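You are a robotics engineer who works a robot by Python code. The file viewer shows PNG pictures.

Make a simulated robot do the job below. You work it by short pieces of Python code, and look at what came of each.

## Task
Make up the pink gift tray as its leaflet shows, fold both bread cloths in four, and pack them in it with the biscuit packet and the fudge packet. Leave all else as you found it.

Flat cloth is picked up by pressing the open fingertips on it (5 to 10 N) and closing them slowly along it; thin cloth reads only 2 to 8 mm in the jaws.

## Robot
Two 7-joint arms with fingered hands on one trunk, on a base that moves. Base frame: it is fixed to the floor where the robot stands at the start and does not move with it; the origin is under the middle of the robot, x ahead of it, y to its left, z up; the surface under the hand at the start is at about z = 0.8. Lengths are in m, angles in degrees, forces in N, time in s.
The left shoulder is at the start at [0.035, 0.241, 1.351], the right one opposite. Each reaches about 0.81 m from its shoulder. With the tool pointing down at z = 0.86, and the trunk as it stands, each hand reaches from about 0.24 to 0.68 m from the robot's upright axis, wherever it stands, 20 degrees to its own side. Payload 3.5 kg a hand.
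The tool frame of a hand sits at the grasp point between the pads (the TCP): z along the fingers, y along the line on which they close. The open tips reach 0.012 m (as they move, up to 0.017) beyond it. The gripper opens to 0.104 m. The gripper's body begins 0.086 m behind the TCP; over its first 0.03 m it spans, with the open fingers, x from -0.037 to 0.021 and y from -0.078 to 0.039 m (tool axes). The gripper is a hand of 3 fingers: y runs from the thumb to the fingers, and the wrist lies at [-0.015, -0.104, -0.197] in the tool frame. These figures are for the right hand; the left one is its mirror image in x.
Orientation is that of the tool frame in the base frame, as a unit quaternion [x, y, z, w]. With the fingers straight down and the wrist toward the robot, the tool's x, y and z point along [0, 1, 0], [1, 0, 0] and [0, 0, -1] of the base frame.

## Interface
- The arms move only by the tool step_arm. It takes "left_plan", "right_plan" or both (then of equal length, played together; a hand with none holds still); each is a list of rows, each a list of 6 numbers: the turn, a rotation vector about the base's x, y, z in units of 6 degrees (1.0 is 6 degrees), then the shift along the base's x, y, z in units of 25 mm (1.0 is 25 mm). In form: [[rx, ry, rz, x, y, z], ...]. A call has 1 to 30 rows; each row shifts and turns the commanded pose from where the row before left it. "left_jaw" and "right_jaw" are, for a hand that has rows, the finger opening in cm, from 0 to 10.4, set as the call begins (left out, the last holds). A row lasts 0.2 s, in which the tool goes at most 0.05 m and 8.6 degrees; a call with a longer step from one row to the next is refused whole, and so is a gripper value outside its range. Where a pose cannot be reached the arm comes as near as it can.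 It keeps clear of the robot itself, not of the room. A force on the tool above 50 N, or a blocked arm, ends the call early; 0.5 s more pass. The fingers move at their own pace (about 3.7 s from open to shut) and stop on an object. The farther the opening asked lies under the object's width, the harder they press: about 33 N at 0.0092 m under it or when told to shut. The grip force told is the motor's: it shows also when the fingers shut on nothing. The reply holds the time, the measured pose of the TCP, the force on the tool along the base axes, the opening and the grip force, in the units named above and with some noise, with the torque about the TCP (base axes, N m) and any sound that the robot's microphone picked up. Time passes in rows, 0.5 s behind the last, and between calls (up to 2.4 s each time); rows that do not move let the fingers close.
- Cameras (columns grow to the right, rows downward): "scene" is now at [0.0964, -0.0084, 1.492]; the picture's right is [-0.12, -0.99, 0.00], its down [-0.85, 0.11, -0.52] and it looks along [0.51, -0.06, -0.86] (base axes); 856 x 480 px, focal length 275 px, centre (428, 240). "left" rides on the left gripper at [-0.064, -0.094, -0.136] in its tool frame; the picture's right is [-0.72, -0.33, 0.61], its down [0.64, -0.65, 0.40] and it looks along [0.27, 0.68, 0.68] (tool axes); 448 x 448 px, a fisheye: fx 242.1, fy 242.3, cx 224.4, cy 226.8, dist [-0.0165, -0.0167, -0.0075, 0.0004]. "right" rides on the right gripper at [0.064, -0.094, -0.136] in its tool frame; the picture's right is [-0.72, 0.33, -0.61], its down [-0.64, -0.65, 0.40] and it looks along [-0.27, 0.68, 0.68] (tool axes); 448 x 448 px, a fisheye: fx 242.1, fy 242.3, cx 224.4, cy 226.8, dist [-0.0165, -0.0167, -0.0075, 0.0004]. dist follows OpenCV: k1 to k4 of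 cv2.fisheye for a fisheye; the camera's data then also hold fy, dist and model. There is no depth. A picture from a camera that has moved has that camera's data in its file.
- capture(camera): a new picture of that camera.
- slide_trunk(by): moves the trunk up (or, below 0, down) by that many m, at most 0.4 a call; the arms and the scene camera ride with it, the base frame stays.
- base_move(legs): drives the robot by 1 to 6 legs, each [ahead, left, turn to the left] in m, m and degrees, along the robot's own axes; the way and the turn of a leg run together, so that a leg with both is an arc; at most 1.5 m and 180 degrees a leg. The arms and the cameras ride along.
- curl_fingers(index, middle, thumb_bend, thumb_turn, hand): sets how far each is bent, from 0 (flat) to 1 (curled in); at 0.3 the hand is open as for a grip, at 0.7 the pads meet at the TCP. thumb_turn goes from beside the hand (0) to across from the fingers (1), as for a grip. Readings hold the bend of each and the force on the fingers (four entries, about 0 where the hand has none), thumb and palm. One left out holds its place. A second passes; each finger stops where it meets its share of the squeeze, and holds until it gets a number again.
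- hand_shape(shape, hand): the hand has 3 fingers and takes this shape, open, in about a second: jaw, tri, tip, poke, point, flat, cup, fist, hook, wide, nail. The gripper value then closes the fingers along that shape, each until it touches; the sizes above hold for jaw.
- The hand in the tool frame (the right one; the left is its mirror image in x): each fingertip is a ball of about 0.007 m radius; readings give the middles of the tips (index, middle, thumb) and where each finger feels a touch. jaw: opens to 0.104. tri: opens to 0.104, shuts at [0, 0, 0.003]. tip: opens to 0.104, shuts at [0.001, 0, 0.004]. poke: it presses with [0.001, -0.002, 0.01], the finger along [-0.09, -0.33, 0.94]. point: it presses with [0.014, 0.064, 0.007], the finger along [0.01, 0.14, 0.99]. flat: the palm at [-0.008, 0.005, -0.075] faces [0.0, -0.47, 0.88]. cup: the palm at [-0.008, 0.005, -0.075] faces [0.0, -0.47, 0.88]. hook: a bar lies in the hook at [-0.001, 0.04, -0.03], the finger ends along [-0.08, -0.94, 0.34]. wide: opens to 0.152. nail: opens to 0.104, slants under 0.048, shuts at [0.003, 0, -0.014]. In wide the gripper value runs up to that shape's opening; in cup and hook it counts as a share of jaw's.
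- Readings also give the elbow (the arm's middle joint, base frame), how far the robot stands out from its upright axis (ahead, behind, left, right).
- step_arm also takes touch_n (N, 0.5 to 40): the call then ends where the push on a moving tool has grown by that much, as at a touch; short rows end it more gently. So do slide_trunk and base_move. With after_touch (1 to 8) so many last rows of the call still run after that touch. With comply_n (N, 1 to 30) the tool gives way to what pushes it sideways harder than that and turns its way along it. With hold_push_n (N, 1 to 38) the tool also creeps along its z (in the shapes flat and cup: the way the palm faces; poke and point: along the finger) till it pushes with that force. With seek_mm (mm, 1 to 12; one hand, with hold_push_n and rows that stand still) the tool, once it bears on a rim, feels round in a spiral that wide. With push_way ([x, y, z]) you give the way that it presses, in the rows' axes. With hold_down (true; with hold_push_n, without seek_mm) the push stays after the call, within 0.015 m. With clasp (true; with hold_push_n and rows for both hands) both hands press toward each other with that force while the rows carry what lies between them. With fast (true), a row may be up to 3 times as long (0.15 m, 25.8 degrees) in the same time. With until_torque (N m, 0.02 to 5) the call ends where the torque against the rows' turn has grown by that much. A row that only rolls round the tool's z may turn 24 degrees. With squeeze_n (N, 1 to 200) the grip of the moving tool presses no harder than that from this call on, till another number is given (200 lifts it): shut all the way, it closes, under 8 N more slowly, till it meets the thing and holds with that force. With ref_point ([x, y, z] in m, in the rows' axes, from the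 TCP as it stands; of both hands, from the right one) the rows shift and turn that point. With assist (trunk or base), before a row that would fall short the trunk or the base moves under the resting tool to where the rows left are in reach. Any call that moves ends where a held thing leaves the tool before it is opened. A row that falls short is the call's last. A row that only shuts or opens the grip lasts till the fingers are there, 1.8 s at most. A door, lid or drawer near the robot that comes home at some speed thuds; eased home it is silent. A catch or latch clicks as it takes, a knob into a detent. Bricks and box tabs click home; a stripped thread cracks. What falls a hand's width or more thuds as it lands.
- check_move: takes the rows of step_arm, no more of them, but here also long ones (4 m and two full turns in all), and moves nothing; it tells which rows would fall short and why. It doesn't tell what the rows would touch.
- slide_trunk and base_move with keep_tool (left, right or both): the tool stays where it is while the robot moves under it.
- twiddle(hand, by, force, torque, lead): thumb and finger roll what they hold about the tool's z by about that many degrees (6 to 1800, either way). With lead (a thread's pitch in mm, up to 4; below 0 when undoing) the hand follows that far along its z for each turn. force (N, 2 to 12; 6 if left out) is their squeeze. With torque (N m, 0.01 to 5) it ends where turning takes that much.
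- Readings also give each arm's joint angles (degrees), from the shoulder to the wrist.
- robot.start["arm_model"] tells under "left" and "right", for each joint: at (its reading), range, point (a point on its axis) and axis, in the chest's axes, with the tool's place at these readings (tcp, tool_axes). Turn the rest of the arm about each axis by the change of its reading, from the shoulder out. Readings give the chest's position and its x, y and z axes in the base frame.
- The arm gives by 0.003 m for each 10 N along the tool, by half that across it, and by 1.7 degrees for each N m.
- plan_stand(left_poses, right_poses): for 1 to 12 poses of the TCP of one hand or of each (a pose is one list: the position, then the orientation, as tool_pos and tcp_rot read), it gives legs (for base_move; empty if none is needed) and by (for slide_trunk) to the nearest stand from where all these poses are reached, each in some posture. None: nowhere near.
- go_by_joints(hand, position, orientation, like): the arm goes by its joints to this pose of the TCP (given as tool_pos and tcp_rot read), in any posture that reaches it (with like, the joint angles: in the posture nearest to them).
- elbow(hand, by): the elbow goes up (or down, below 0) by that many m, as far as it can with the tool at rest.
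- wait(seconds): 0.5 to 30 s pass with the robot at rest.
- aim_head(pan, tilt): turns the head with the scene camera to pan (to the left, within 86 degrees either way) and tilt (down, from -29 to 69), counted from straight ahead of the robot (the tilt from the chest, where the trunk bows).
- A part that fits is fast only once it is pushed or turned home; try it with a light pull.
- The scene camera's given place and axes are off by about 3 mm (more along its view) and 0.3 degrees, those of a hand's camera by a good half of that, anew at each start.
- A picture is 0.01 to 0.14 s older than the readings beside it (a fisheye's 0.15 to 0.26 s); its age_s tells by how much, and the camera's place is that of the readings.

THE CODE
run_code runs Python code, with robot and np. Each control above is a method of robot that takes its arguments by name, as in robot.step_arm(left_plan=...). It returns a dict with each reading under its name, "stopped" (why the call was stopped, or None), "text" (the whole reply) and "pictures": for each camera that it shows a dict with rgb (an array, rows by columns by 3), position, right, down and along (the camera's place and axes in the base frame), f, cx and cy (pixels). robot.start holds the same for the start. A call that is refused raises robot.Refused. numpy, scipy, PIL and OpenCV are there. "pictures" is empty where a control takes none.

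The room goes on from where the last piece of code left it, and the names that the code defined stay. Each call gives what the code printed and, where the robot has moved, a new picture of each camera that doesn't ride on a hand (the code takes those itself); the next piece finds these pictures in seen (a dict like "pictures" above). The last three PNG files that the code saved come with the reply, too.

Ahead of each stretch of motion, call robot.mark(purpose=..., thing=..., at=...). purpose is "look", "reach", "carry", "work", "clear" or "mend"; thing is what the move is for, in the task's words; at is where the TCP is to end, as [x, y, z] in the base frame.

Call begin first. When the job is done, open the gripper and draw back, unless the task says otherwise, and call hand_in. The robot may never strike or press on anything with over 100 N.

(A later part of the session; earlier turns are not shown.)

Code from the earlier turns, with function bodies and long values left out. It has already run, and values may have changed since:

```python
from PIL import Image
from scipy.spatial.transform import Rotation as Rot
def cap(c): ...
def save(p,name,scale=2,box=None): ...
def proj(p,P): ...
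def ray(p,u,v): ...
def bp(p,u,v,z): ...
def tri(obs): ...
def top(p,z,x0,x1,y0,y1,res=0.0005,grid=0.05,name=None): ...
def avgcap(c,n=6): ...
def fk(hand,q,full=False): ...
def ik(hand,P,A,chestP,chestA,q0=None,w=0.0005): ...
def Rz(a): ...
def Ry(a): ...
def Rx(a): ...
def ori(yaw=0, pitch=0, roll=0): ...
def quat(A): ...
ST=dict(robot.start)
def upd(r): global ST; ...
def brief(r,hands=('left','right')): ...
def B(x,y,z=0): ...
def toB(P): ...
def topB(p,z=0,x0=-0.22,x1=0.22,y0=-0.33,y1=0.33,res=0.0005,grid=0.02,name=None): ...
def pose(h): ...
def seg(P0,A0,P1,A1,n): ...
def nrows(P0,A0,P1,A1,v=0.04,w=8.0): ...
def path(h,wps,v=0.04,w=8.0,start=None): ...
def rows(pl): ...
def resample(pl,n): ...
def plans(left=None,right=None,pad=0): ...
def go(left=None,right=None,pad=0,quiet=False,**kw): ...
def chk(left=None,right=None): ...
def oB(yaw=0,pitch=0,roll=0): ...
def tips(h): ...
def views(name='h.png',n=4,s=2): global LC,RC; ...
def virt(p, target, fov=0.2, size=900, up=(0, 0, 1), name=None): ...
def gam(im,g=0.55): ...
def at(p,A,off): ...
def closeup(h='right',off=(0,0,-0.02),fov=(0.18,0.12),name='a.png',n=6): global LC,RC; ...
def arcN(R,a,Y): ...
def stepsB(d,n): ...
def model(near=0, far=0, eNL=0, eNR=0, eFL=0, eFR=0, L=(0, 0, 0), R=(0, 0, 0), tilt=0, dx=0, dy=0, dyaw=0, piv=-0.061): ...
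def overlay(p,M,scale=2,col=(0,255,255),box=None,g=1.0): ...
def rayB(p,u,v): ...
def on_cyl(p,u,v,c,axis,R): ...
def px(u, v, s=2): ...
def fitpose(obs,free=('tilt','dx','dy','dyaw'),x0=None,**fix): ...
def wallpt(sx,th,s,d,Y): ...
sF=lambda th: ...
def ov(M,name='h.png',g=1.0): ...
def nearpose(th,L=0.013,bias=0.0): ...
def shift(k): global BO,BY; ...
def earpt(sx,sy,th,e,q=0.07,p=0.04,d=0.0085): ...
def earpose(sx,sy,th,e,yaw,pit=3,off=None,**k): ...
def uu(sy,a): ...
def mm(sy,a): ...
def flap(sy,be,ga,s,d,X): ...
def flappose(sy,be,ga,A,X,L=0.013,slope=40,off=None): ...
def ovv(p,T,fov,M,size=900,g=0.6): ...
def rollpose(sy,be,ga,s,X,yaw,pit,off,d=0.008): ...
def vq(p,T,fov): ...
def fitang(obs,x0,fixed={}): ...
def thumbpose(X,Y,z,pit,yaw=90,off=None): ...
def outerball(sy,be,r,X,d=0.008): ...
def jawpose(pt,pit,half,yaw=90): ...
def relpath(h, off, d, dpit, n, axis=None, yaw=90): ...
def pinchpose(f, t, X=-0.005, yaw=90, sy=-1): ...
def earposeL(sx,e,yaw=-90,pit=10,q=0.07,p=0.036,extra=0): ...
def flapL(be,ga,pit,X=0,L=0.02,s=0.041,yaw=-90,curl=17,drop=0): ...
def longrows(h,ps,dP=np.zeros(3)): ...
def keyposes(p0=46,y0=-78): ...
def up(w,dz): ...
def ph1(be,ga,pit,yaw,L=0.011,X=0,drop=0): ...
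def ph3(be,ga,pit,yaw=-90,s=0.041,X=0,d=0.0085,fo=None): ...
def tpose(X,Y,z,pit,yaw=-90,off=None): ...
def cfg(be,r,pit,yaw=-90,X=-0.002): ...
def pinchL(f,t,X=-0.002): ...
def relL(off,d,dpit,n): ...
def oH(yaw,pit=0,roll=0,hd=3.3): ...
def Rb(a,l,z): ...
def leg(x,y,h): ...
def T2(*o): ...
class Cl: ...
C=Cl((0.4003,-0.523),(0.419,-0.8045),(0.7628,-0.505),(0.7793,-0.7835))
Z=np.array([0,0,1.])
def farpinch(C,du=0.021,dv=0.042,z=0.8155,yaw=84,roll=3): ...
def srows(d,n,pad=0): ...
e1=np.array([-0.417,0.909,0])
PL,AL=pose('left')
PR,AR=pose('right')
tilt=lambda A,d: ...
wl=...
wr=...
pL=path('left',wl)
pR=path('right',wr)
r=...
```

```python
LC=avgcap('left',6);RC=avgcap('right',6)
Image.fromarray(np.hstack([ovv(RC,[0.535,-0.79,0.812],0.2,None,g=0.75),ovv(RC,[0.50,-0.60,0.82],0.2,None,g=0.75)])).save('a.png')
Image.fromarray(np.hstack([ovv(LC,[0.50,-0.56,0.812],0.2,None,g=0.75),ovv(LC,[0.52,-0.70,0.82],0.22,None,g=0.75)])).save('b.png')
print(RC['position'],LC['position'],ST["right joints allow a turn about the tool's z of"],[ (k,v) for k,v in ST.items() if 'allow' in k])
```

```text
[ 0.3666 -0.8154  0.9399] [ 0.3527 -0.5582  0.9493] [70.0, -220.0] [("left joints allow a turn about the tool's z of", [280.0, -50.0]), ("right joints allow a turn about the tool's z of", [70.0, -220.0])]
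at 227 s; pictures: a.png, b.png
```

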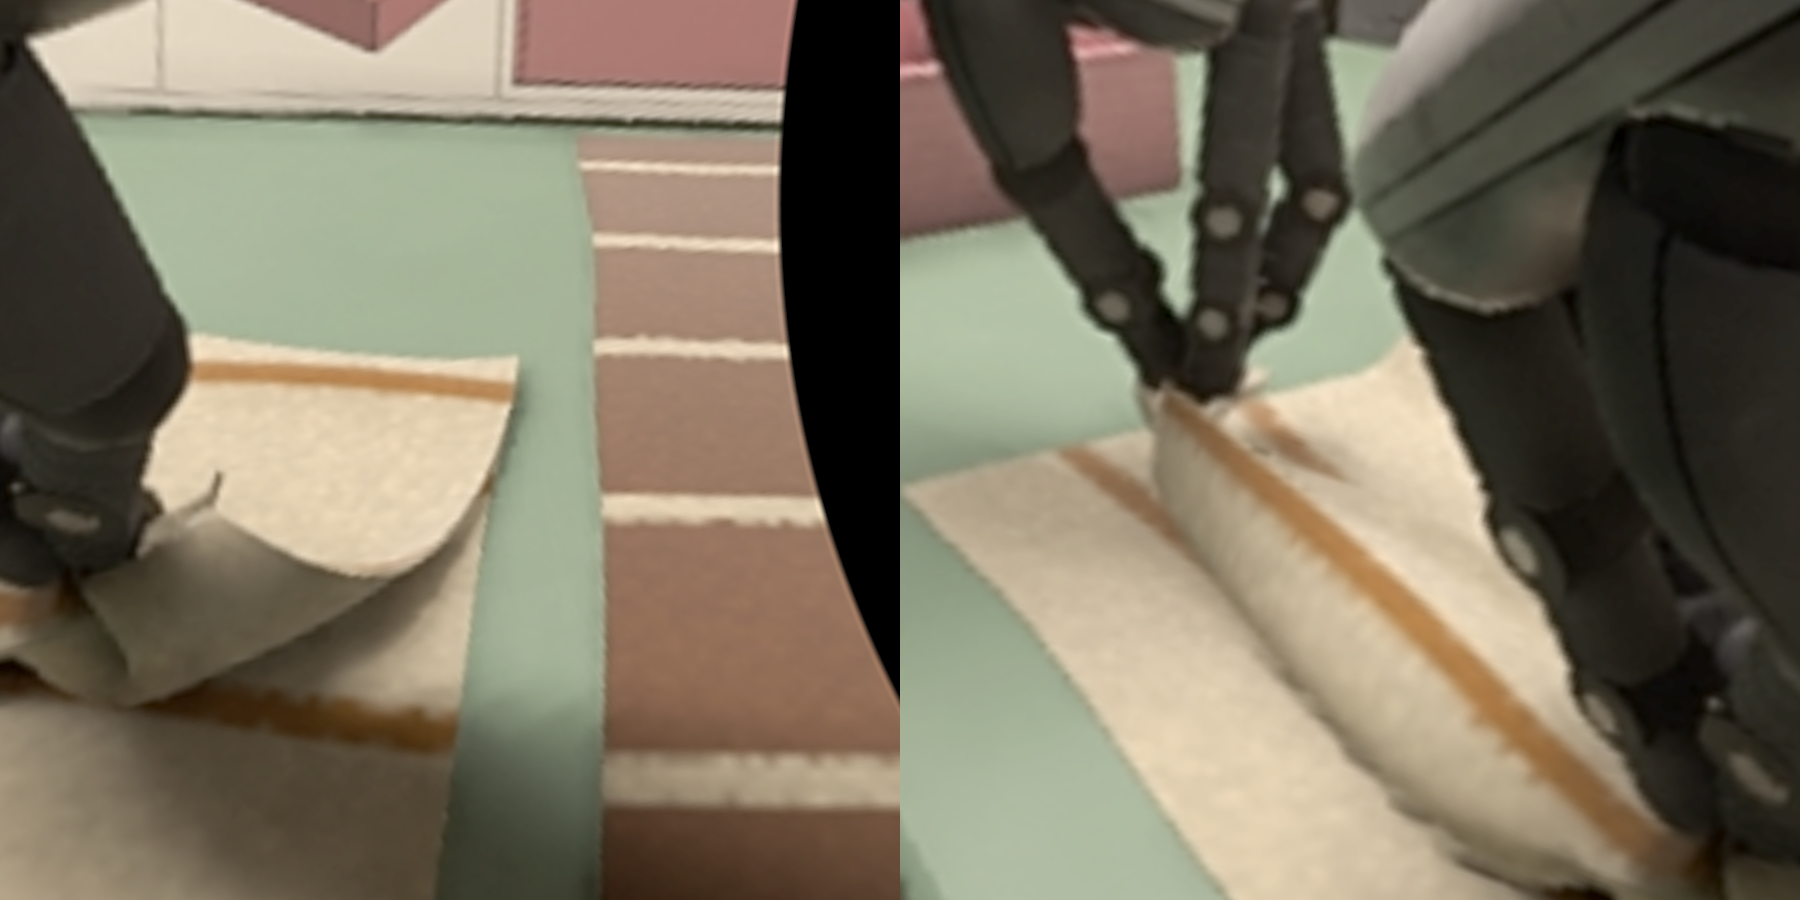

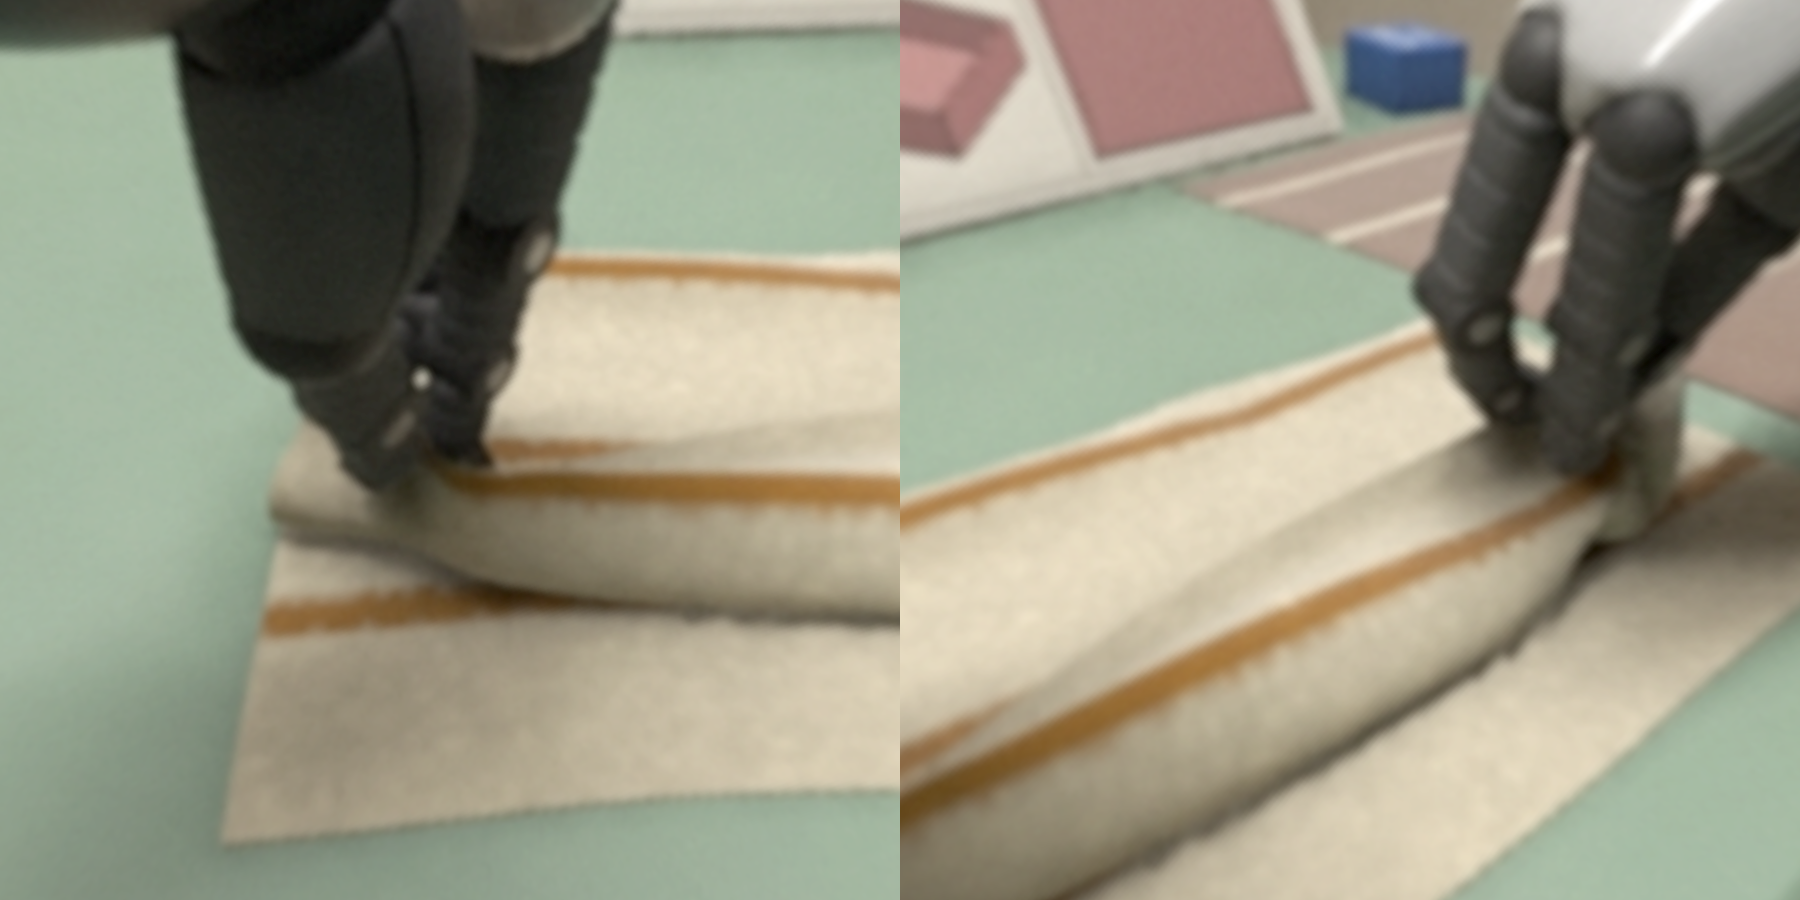

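```python
PL,AL=pose('left');PR,AR=pose('right')
for back in(0,0.08,0.14):
  for tl in(20,35,50,65):
    dP=np.array([back,0,0]);out=[]
    for h,P,A,x in(('left',PL,AL,0.48),('right',PR,AR,0.485)):
        t=robot.check_move(**{h+'_plan':longrows(h,[(P+Z*0.03,A),(np.array([x,P[1],0.87]),tilt(A,tl/2)),(np.array([x,P[1],0.855]),tilt(A,tl))],dP)})['text']
        out.append('ok' if 'every row' in t else t.split('(')[1][:70])
    print(back,tl,out)
```

```text
0 20 ['ok', 'ok']
0 35 ['ok', 'ok']
0 50 ['ok', 'ok']
0 65 ['ok', 'ok']
0.08 20 ['ok', 'ok']
0.08 35 ['ok', 'ok']
0.08 50 ['ok', 'ok']
0.08 65 ['ok', 'ok']
0.14 20 ['ok', 'ok']
0.14 35 ['ok', 'ok']
0.14 50 ['ok', 'ok']
0.14 65 ['ok', 'ok']
at 227 s; pictures: scene
```

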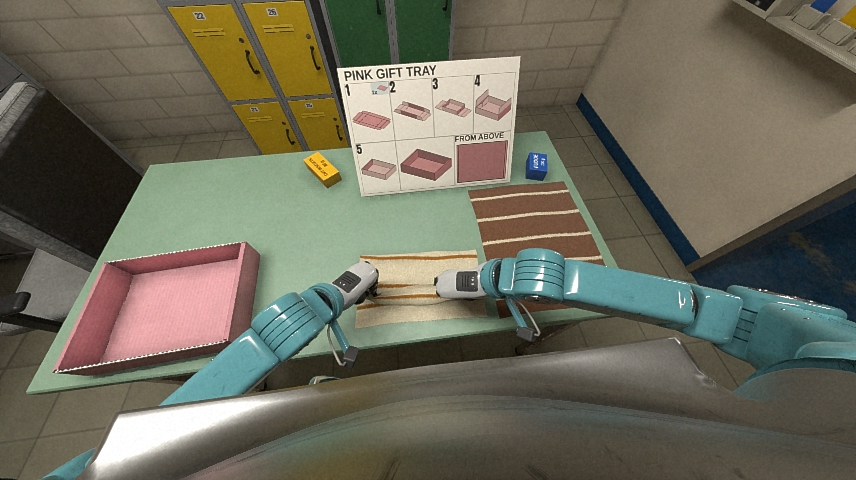

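```python
robot.mark(purpose='work',thing='cream bread cloth',at=[0.484,-0.729,0.84])
r=upd(robot.base_move(legs=[[-0.10,0,0]],keep_tool='both'));brief(r);print(r['robot x, y, heading'])
PL,AL=pose('left');PR,AR=pose('right')
way=[(0.497,0.865,6),(0.52,0.895,16),(0.535,0.908,26),(0.515,0.885,36),(0.497,0.86,43),(0.486,0.84,46)]
pL=path('left',[(np.array([x+0.002,-0.554,z-0.003]),tilt(AL,t),0.03) for x,z,t in way])
pR=path('right',[(np.array([x,-0.729,z]),tilt(AR,t),0.03) for x,z,t in way])
r=chk(pL,pR)
if 'every row' in r['text']:
    r=go(pL,pR)
    views()
    SC=avgcap('scene',10)
    top(SC,0.806,0.36,0.72,-0.9,-0.42,0.0005,0.02,'a.png')
```

```text
t 229.8 stopped: None
  left pos [0.4858, -0.5527, 0.8345] F [-0.9, -1.7, -0.1] T [-0.05, -0.11, 0.06] open 0.0 grip 11.9 ff [0.0, 0.1, 0.0, 0.0, 0.1, 0.0]
  right pos [0.4791, -0.7296, 0.835] F [-0.4, 1.5, -0.5] T [0.1, -0.05, -0.01] open 0.0 grip 32.8 ff [0.0, 0.0, 0.0, 0.0, 0.1, 0.1]
[0.0528, -0.6798, 3.8]
every row is in reach
left fingertips at the last pose, as now bent (base frame): [[0.492, -0.562, 0.835], [0.497, -0.547, 0.843], [0.488, -0.548, 0.83]]
right fingertips at the last pose, as now bent (base frame): [[0.487, -0.726, 0.833], [0.494, -0.729, 0.848], [0.488, -0.736, 0.839]]
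t 232.5 stopped: None
  left pos [0.4882, -0.5541, 0.8364] F [0.0, -0.9, -2.1] T [-0.1, -0.31, 0.0] open 0.0 grip 12.0 ff [0.0, 0.0, 0.0, 0.0, 0.0, 0.1]
  right pos [0.4864, -0.729, 0.8396] F [0.9, 0.2, -0.1] T [0.12, 0.12, 0.24] open 0.0 grip 33.0 ff [0.0, 0.0, 0.0, 0.0, 0.0, 0.0]
at 233 s; pictures: scene, h.png, a.png
```

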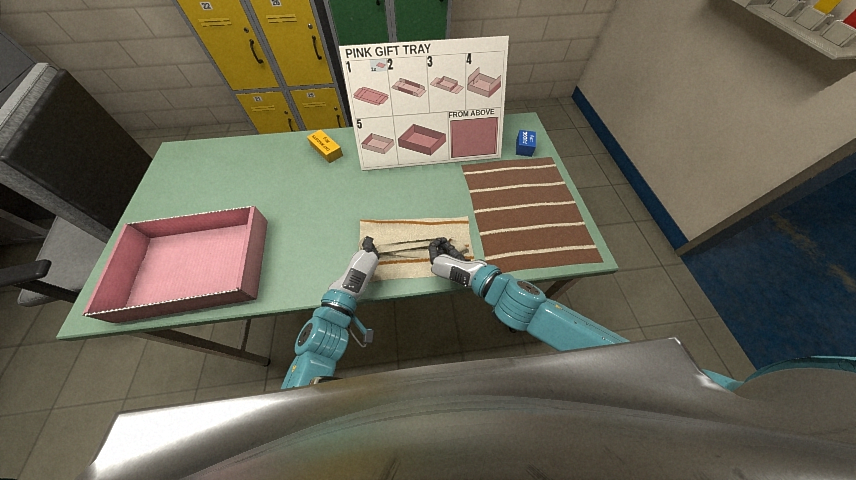

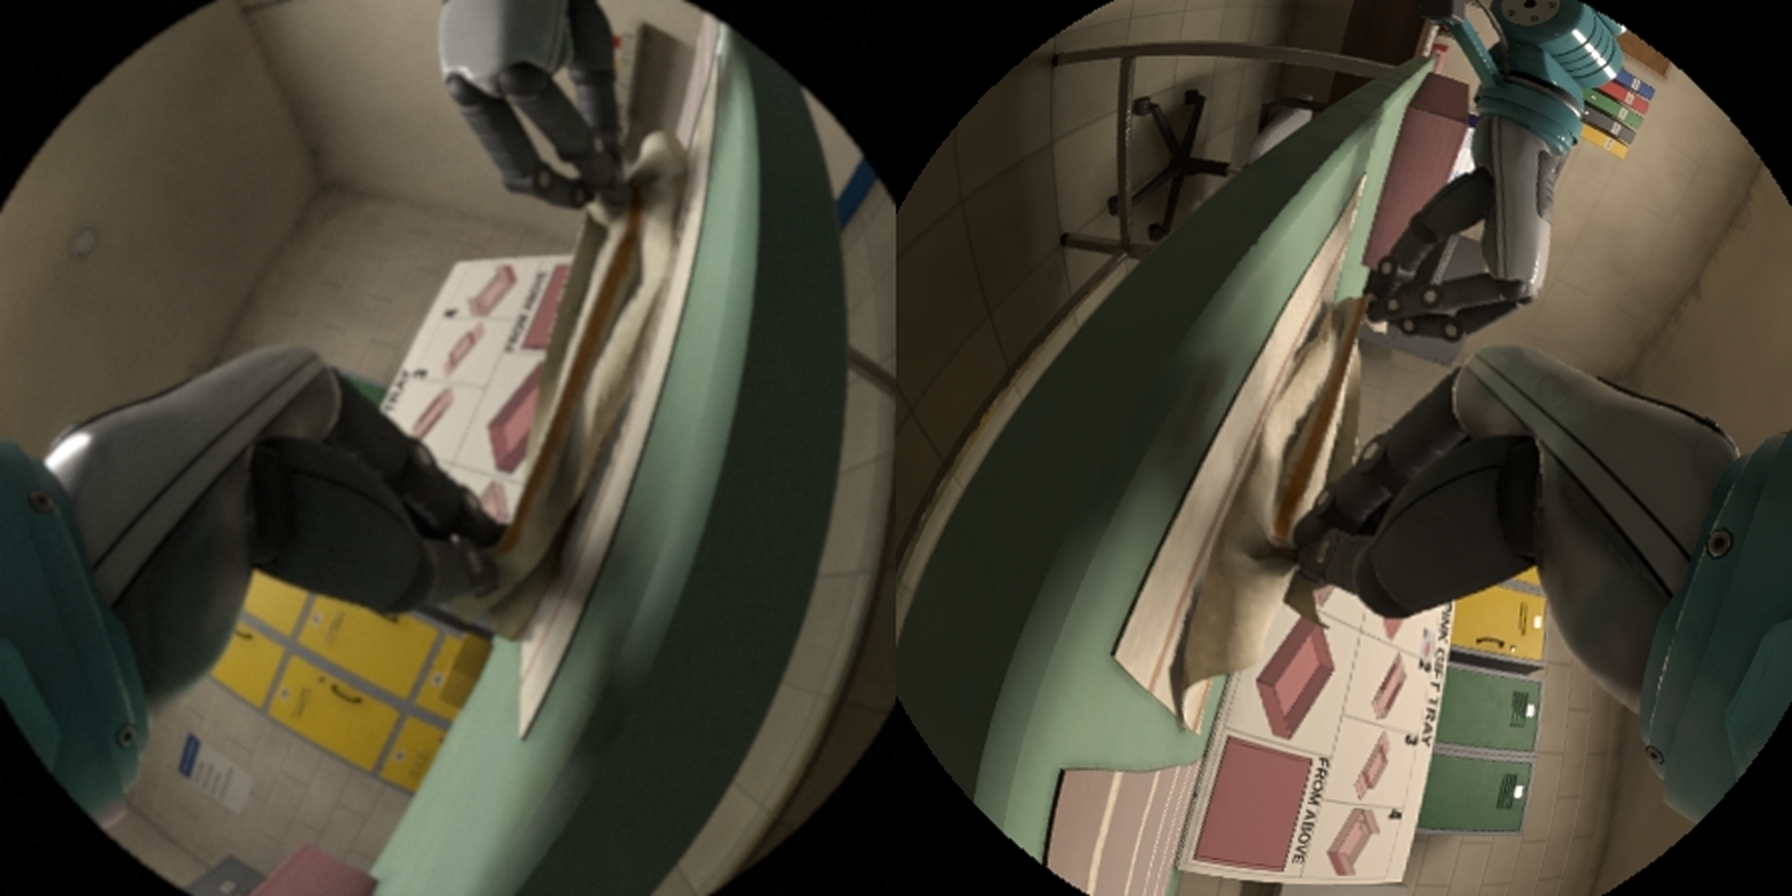

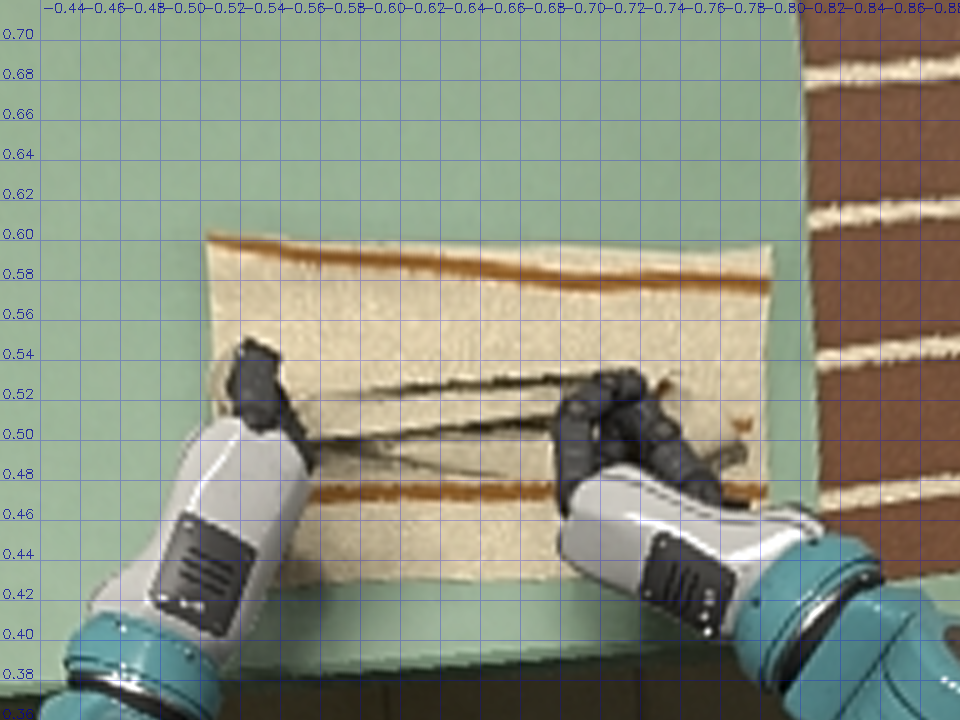

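```python
PL,AL=pose('left');PR,AR=pose('right')
def rel(h,P,A,s): return [(P,A),(P-C.u*0.001,A),(P-C.u*0.003,A),(P-C.u*0.008,A)]+path(h,[(P-C.u*0.04+Z*0.004,A,0.016),(P-C.u*0.075+Z*0.03+C.v*s*0.01,tilt(A,-12),0.022),(P-C.u*0.075+Z*0.075+C.v*s*0.04,tilt(A,-36),0.022)],start=(P-C.u*0.008,A))[1:]
pL=rel('left',PL,AL,1);pR=rel('right',PR,AR,-1)
robot.mark(purpose='clear',thing='cream bread cloth',at=pR[-1][0].tolist())
r=chk(pL,pR)
if 'every row' in r['text']:
    r=go(pL,pR,left_jaw=3.5,right_jaw=3.5)
    views()
    SC=avgcap('scene',10)
    top(SC,0.806,0.36,0.72,-0.9,-0.42,0.0005,0.02,'a.png')
```

```text
every row is in reach
left fingertips at the last pose, as now bent (base frame): [[0.413, -0.526, 0.908], [0.421, -0.511, 0.911], [0.407, -0.513, 0.906]]
right fingertips at the last pose, as now bent (base frame): [[0.41, -0.771, 0.909], [0.424, -0.773, 0.918], [0.414, -0.778, 0.913]]
t 235.6 stopped: None
  left pos [0.4113, -0.5181, 0.9121] F [-0.7, -0.8, -0.7] T [0.07, -0.14, 0.13] open 0.0348 grip 0.1 ff [0.0, 0.1, 0.0, 0.0, 0.0, 0.0]
  right pos [0.4132, -0.7736, 0.9147] F [0.5, -0.2, -0.6] T [0.1, 0.05, 0.02] open 0.0371 grip 0.1 ff [0.1, 0.0, 0.1, 0.1, 0.0, 0.1]
at 236 s; pictures: scene, h.png, a.png
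```

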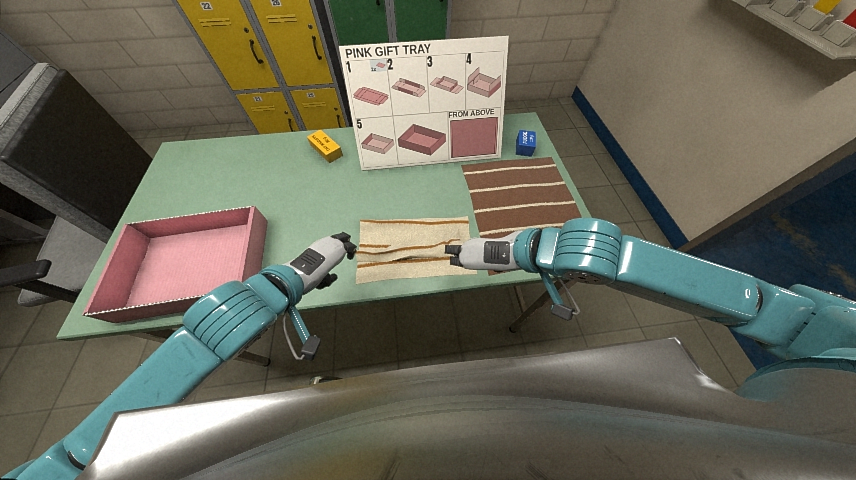

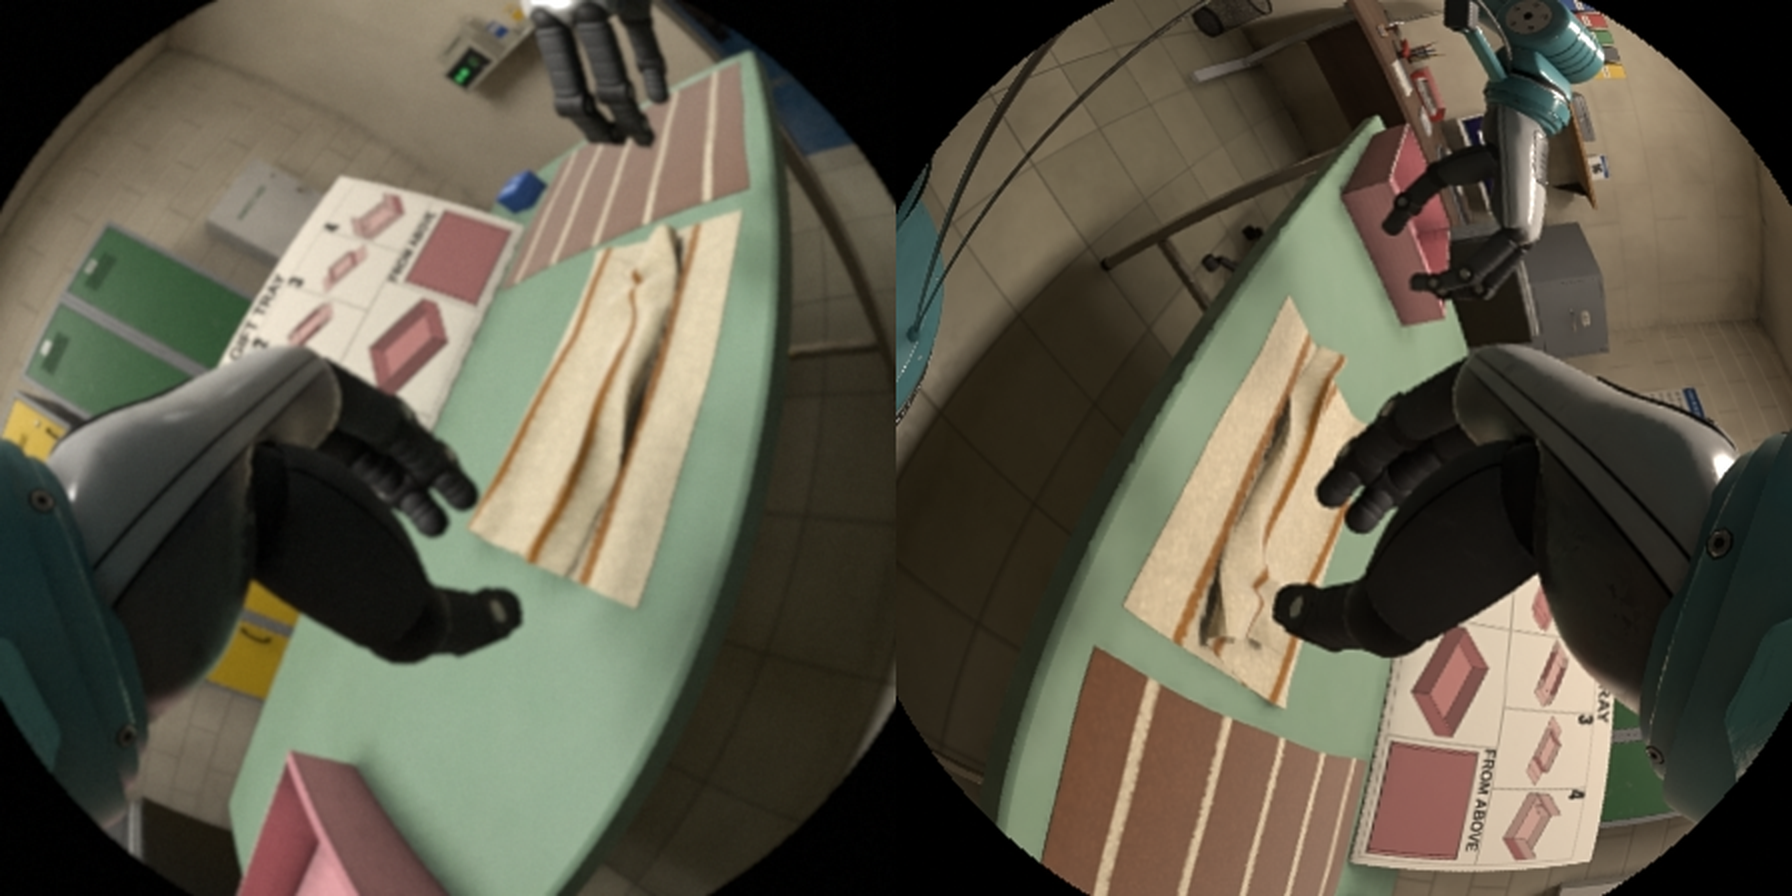

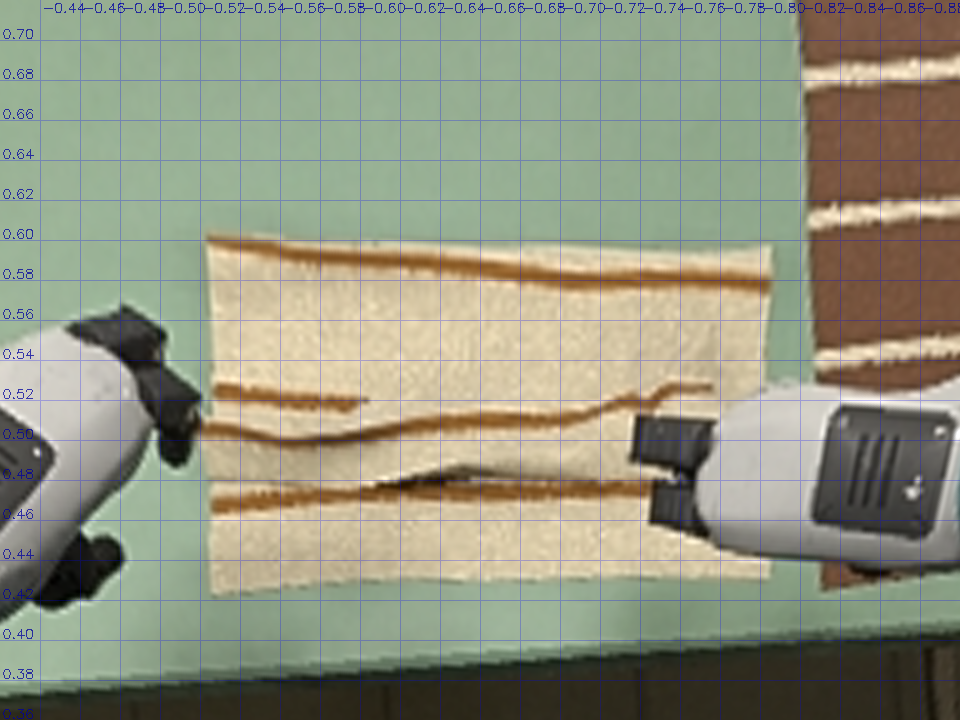

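```python
LC=avgcap('left',8);RC=avgcap('right',8)
Image.fromarray(np.hstack([ovv(LC,[0.49,-0.56,0.81],0.16,None,g=0.8),ovv(LC,[0.49,-0.68,0.81],0.22,None,g=0.8)])).save('a.png')
Image.fromarray(np.hstack([ovv(RC,[0.49,-0.63,0.81],0.22,None,g=0.8),ovv(RC,[0.49,-0.77,0.81],0.16,None,g=0.8)])).save('b.png')
top(LC,0.812,0.38,0.64,-0.85,-0.48,0.0004,0.02,'c.png');top(RC,0.812,0.38,0.64,-0.85,-0.48,0.0004,0.02,'d.png')
Image.fromarray(np.vstack([np.array(Image.open('c.png')),np.array(Image.open('d.png'))])).save('c.png');import os;os.remove('d.png')
```

```text
at 236 s; pictures: a.png, b.png, c.png
```

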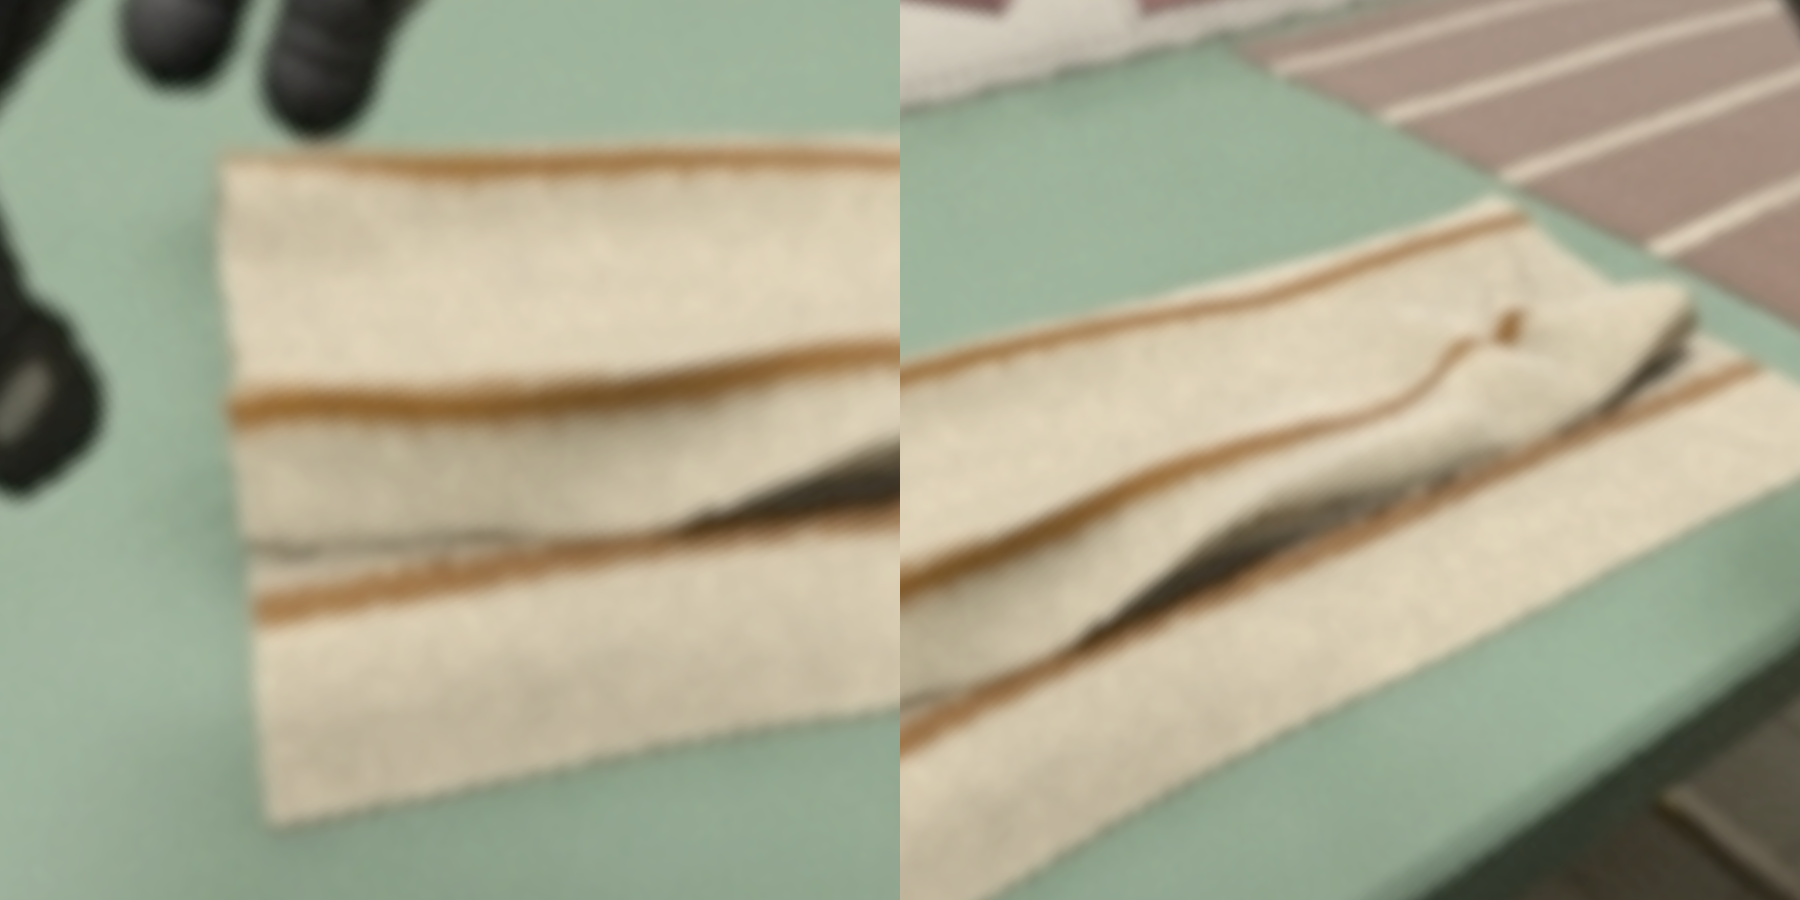

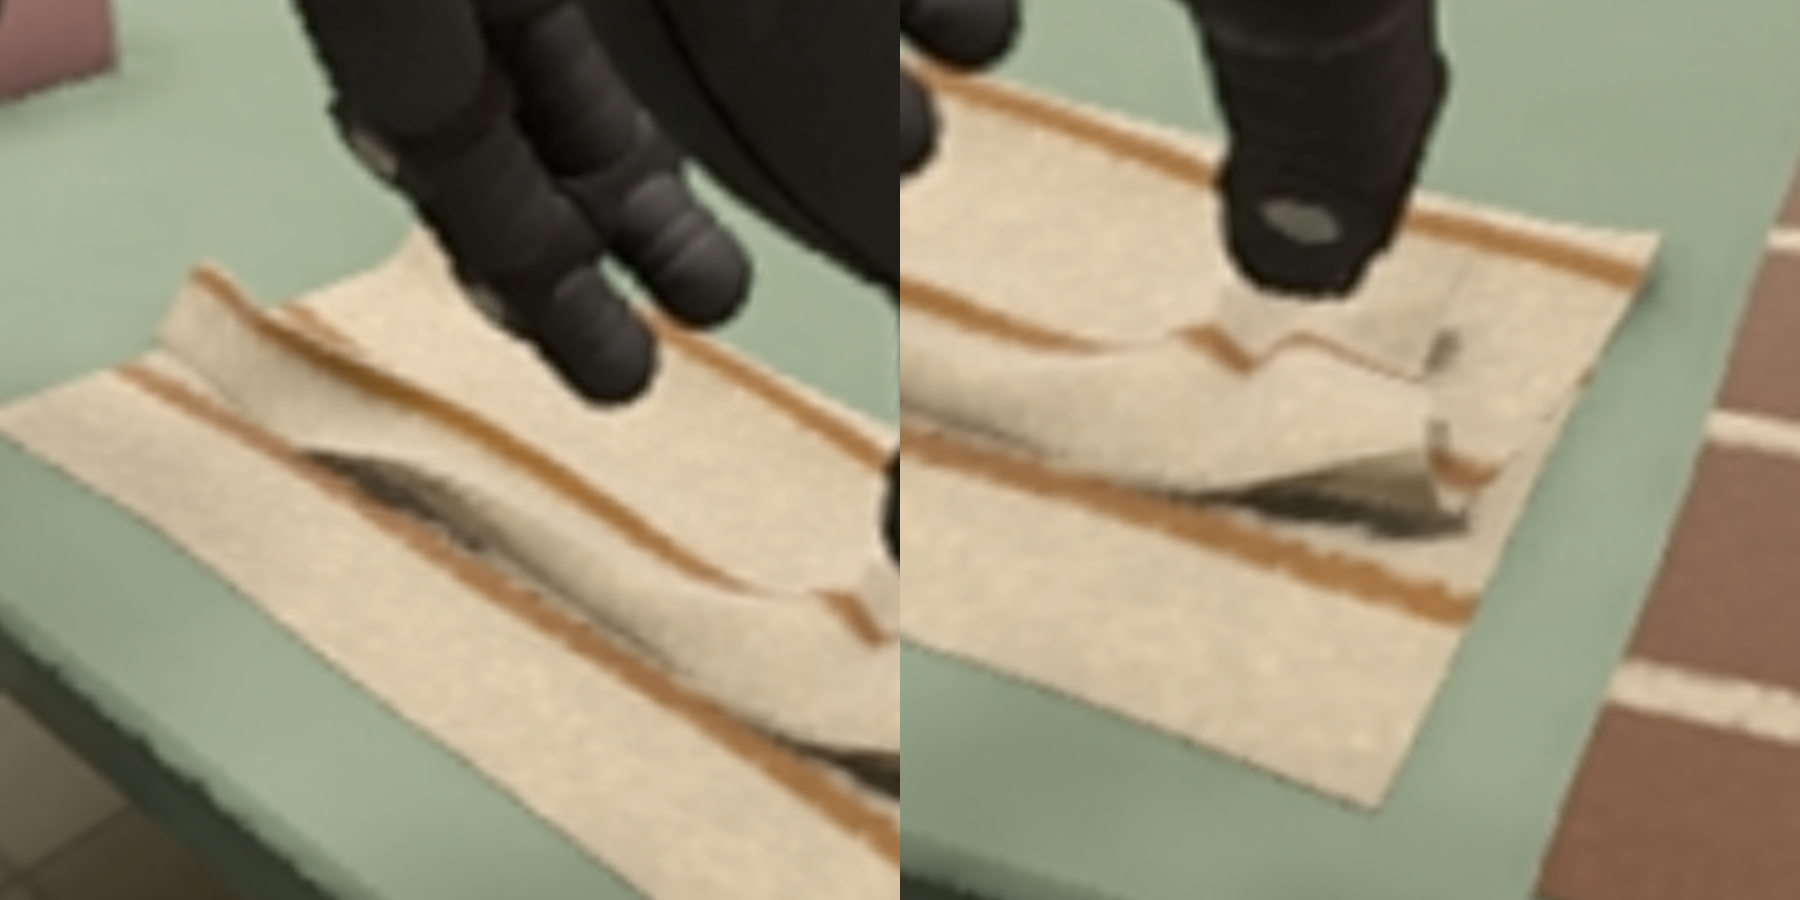

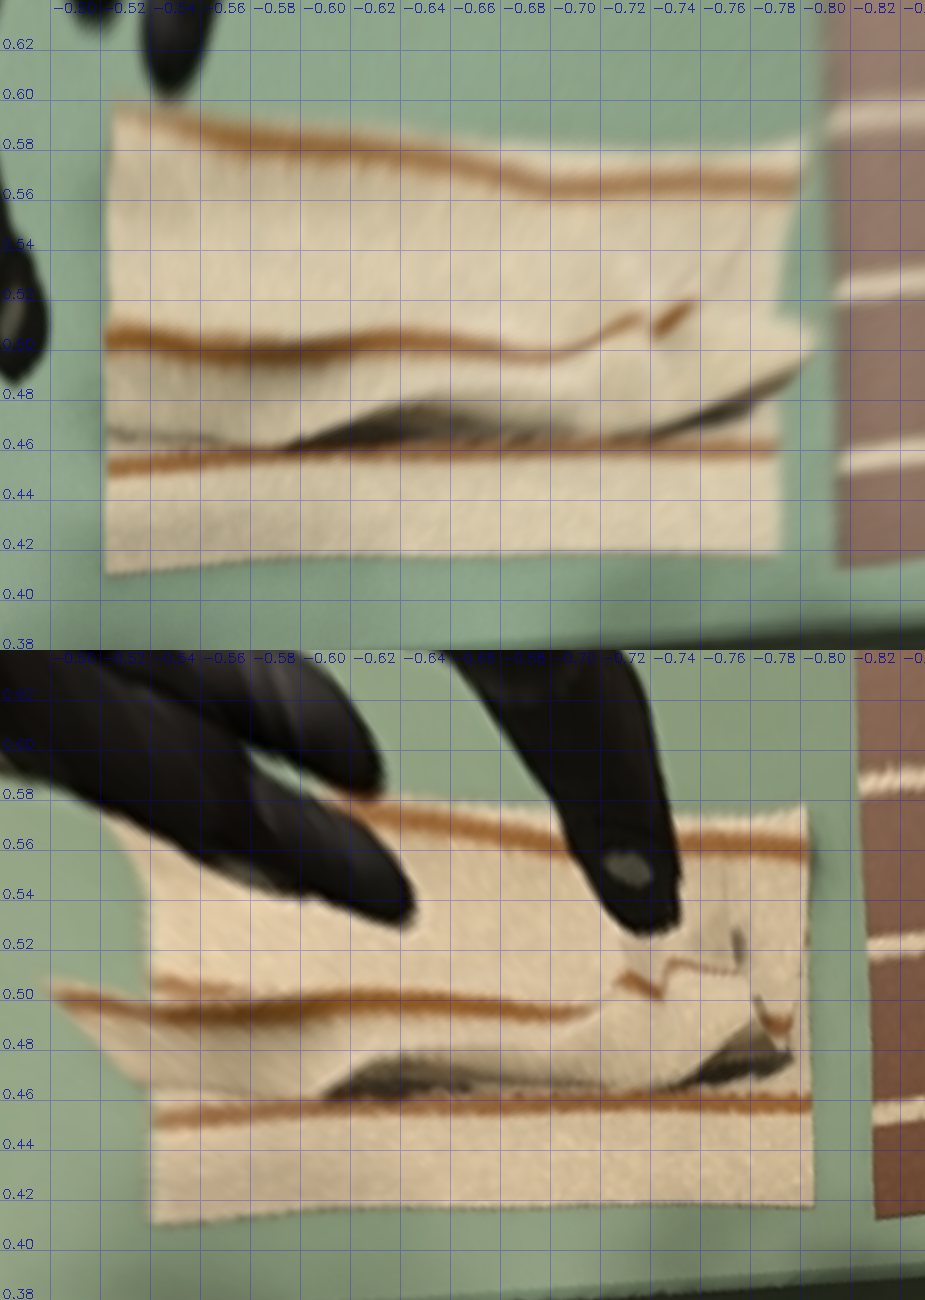

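```python
GL=(np.array([0.5775,-0.541,0.818]),ori(-4,-4));GR=(np.array([0.5675,-0.786,0.818]),ori(4,-4))
pL=path('left',[(GL[0]+np.array([-0.02,0,0.06]),GL[1],0.03),(GL[0]+Z*0.015,None,0.022),(GL[0],None,0.008)])
pR=path('right',[(GR[0]+np.array([-0.02,0,0.06]),GR[1],0.03),(GR[0]+Z*0.015,None,0.022),(GR[0],None,0.008)])
# later rows, for the check only
rest=lambda G: [(G[0]+np.array([-0.13,0,0.215]),G[1]),(G[0]+np.array([0.06,0,0.02]),ori(0,-20))]
t=robot.check_move(left_plan=longrows('left',[GL]+rest(GL)),right_plan=longrows('right',[GR]+rest(GR)))['text'];print(t[:400])
robot.mark(purpose='mend',thing='cream bread cloth',at=GR[0].tolist())
r=chk(pL,pR)
if 'every row' in r['text'] and 'every row' in t:
    r=go(pL,pR,left_jaw=3.2,right_jaw=3.2)
    r=upd(robot.step_arm(left_plan=srows([0,0,-0.003],2,2),right_plan=srows([0,0,-0.003],2,2),hold_push_n=6,push_way=[0,0,-1]));brief(r)
    views()
```

```text
every row is in reach
left fingertips at the last pose, as now bent (base frame): [[0.66, -0.548, 0.826], [0.659, -0.531, 0.826], [0.612, -0.542, 0.844]]
right fingertips at the last pose, as now bent (base frame): [[0.649, -0.78, 0.826], [0.649, -0.797, 0.826], [0.602, -0.786, 0.844]]
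every row is in reach
left fingertips at the last pose, as now bent (base frame): [[0.602, -0.549, 0.812], [0.602, -0.532, 0.812], [0.552, -0.54, 0.817]]
right fingertips at the last pose, as now bent (base frame): [[0.591, -0.778, 0.813], [0.592, -0.795, 0.813], [0.541, -0.787, 0.817]]
t 239.3 stopped: None
  left pos [0.5786, -0.5407, 0.8182] F [-0.5, -0.9, 0.5] T [0.12, -0.04, 0.07] open 0.031 grip 0.0 ff [0.0, 0.0, 0.1, 0.0, 0.1, 0.1]
  right pos [0.5673, -0.7855, 0.8183] F [0.1, 0.3, 0.0] T [-0.03, 0.01, 0.0] open 0.0336 grip 0.0 ff [0.1, 0.0, 0.0, 0.0, 0.0, 0.1]
t 240.6 stopped: None
  left pos [0.5789, -0.541, 0.8135] F [1.3, 0.3, 5.3] T [0.01, -0.09, 0.05] open 0.0316 grip 0.1 ff [4.8, 0.0, 0.1, 0.1, 0.0, 0.1]
  right pos [0.5682, -0.7848, 0.8138] F [-0.7, -0.2, 7.2] T [-0.01, -0.11, 0.01] open 0.0322 grip 0.1 ff [3.6, 0.1, 0.0, 0.1, 0.0, 0.0]
  >> left_mean force: [0.67, 0.72, 6.14]
  >> right_mean force: [-0.26, -0.38, 6.85]
at 241 s; pictures: scene, h.png
```

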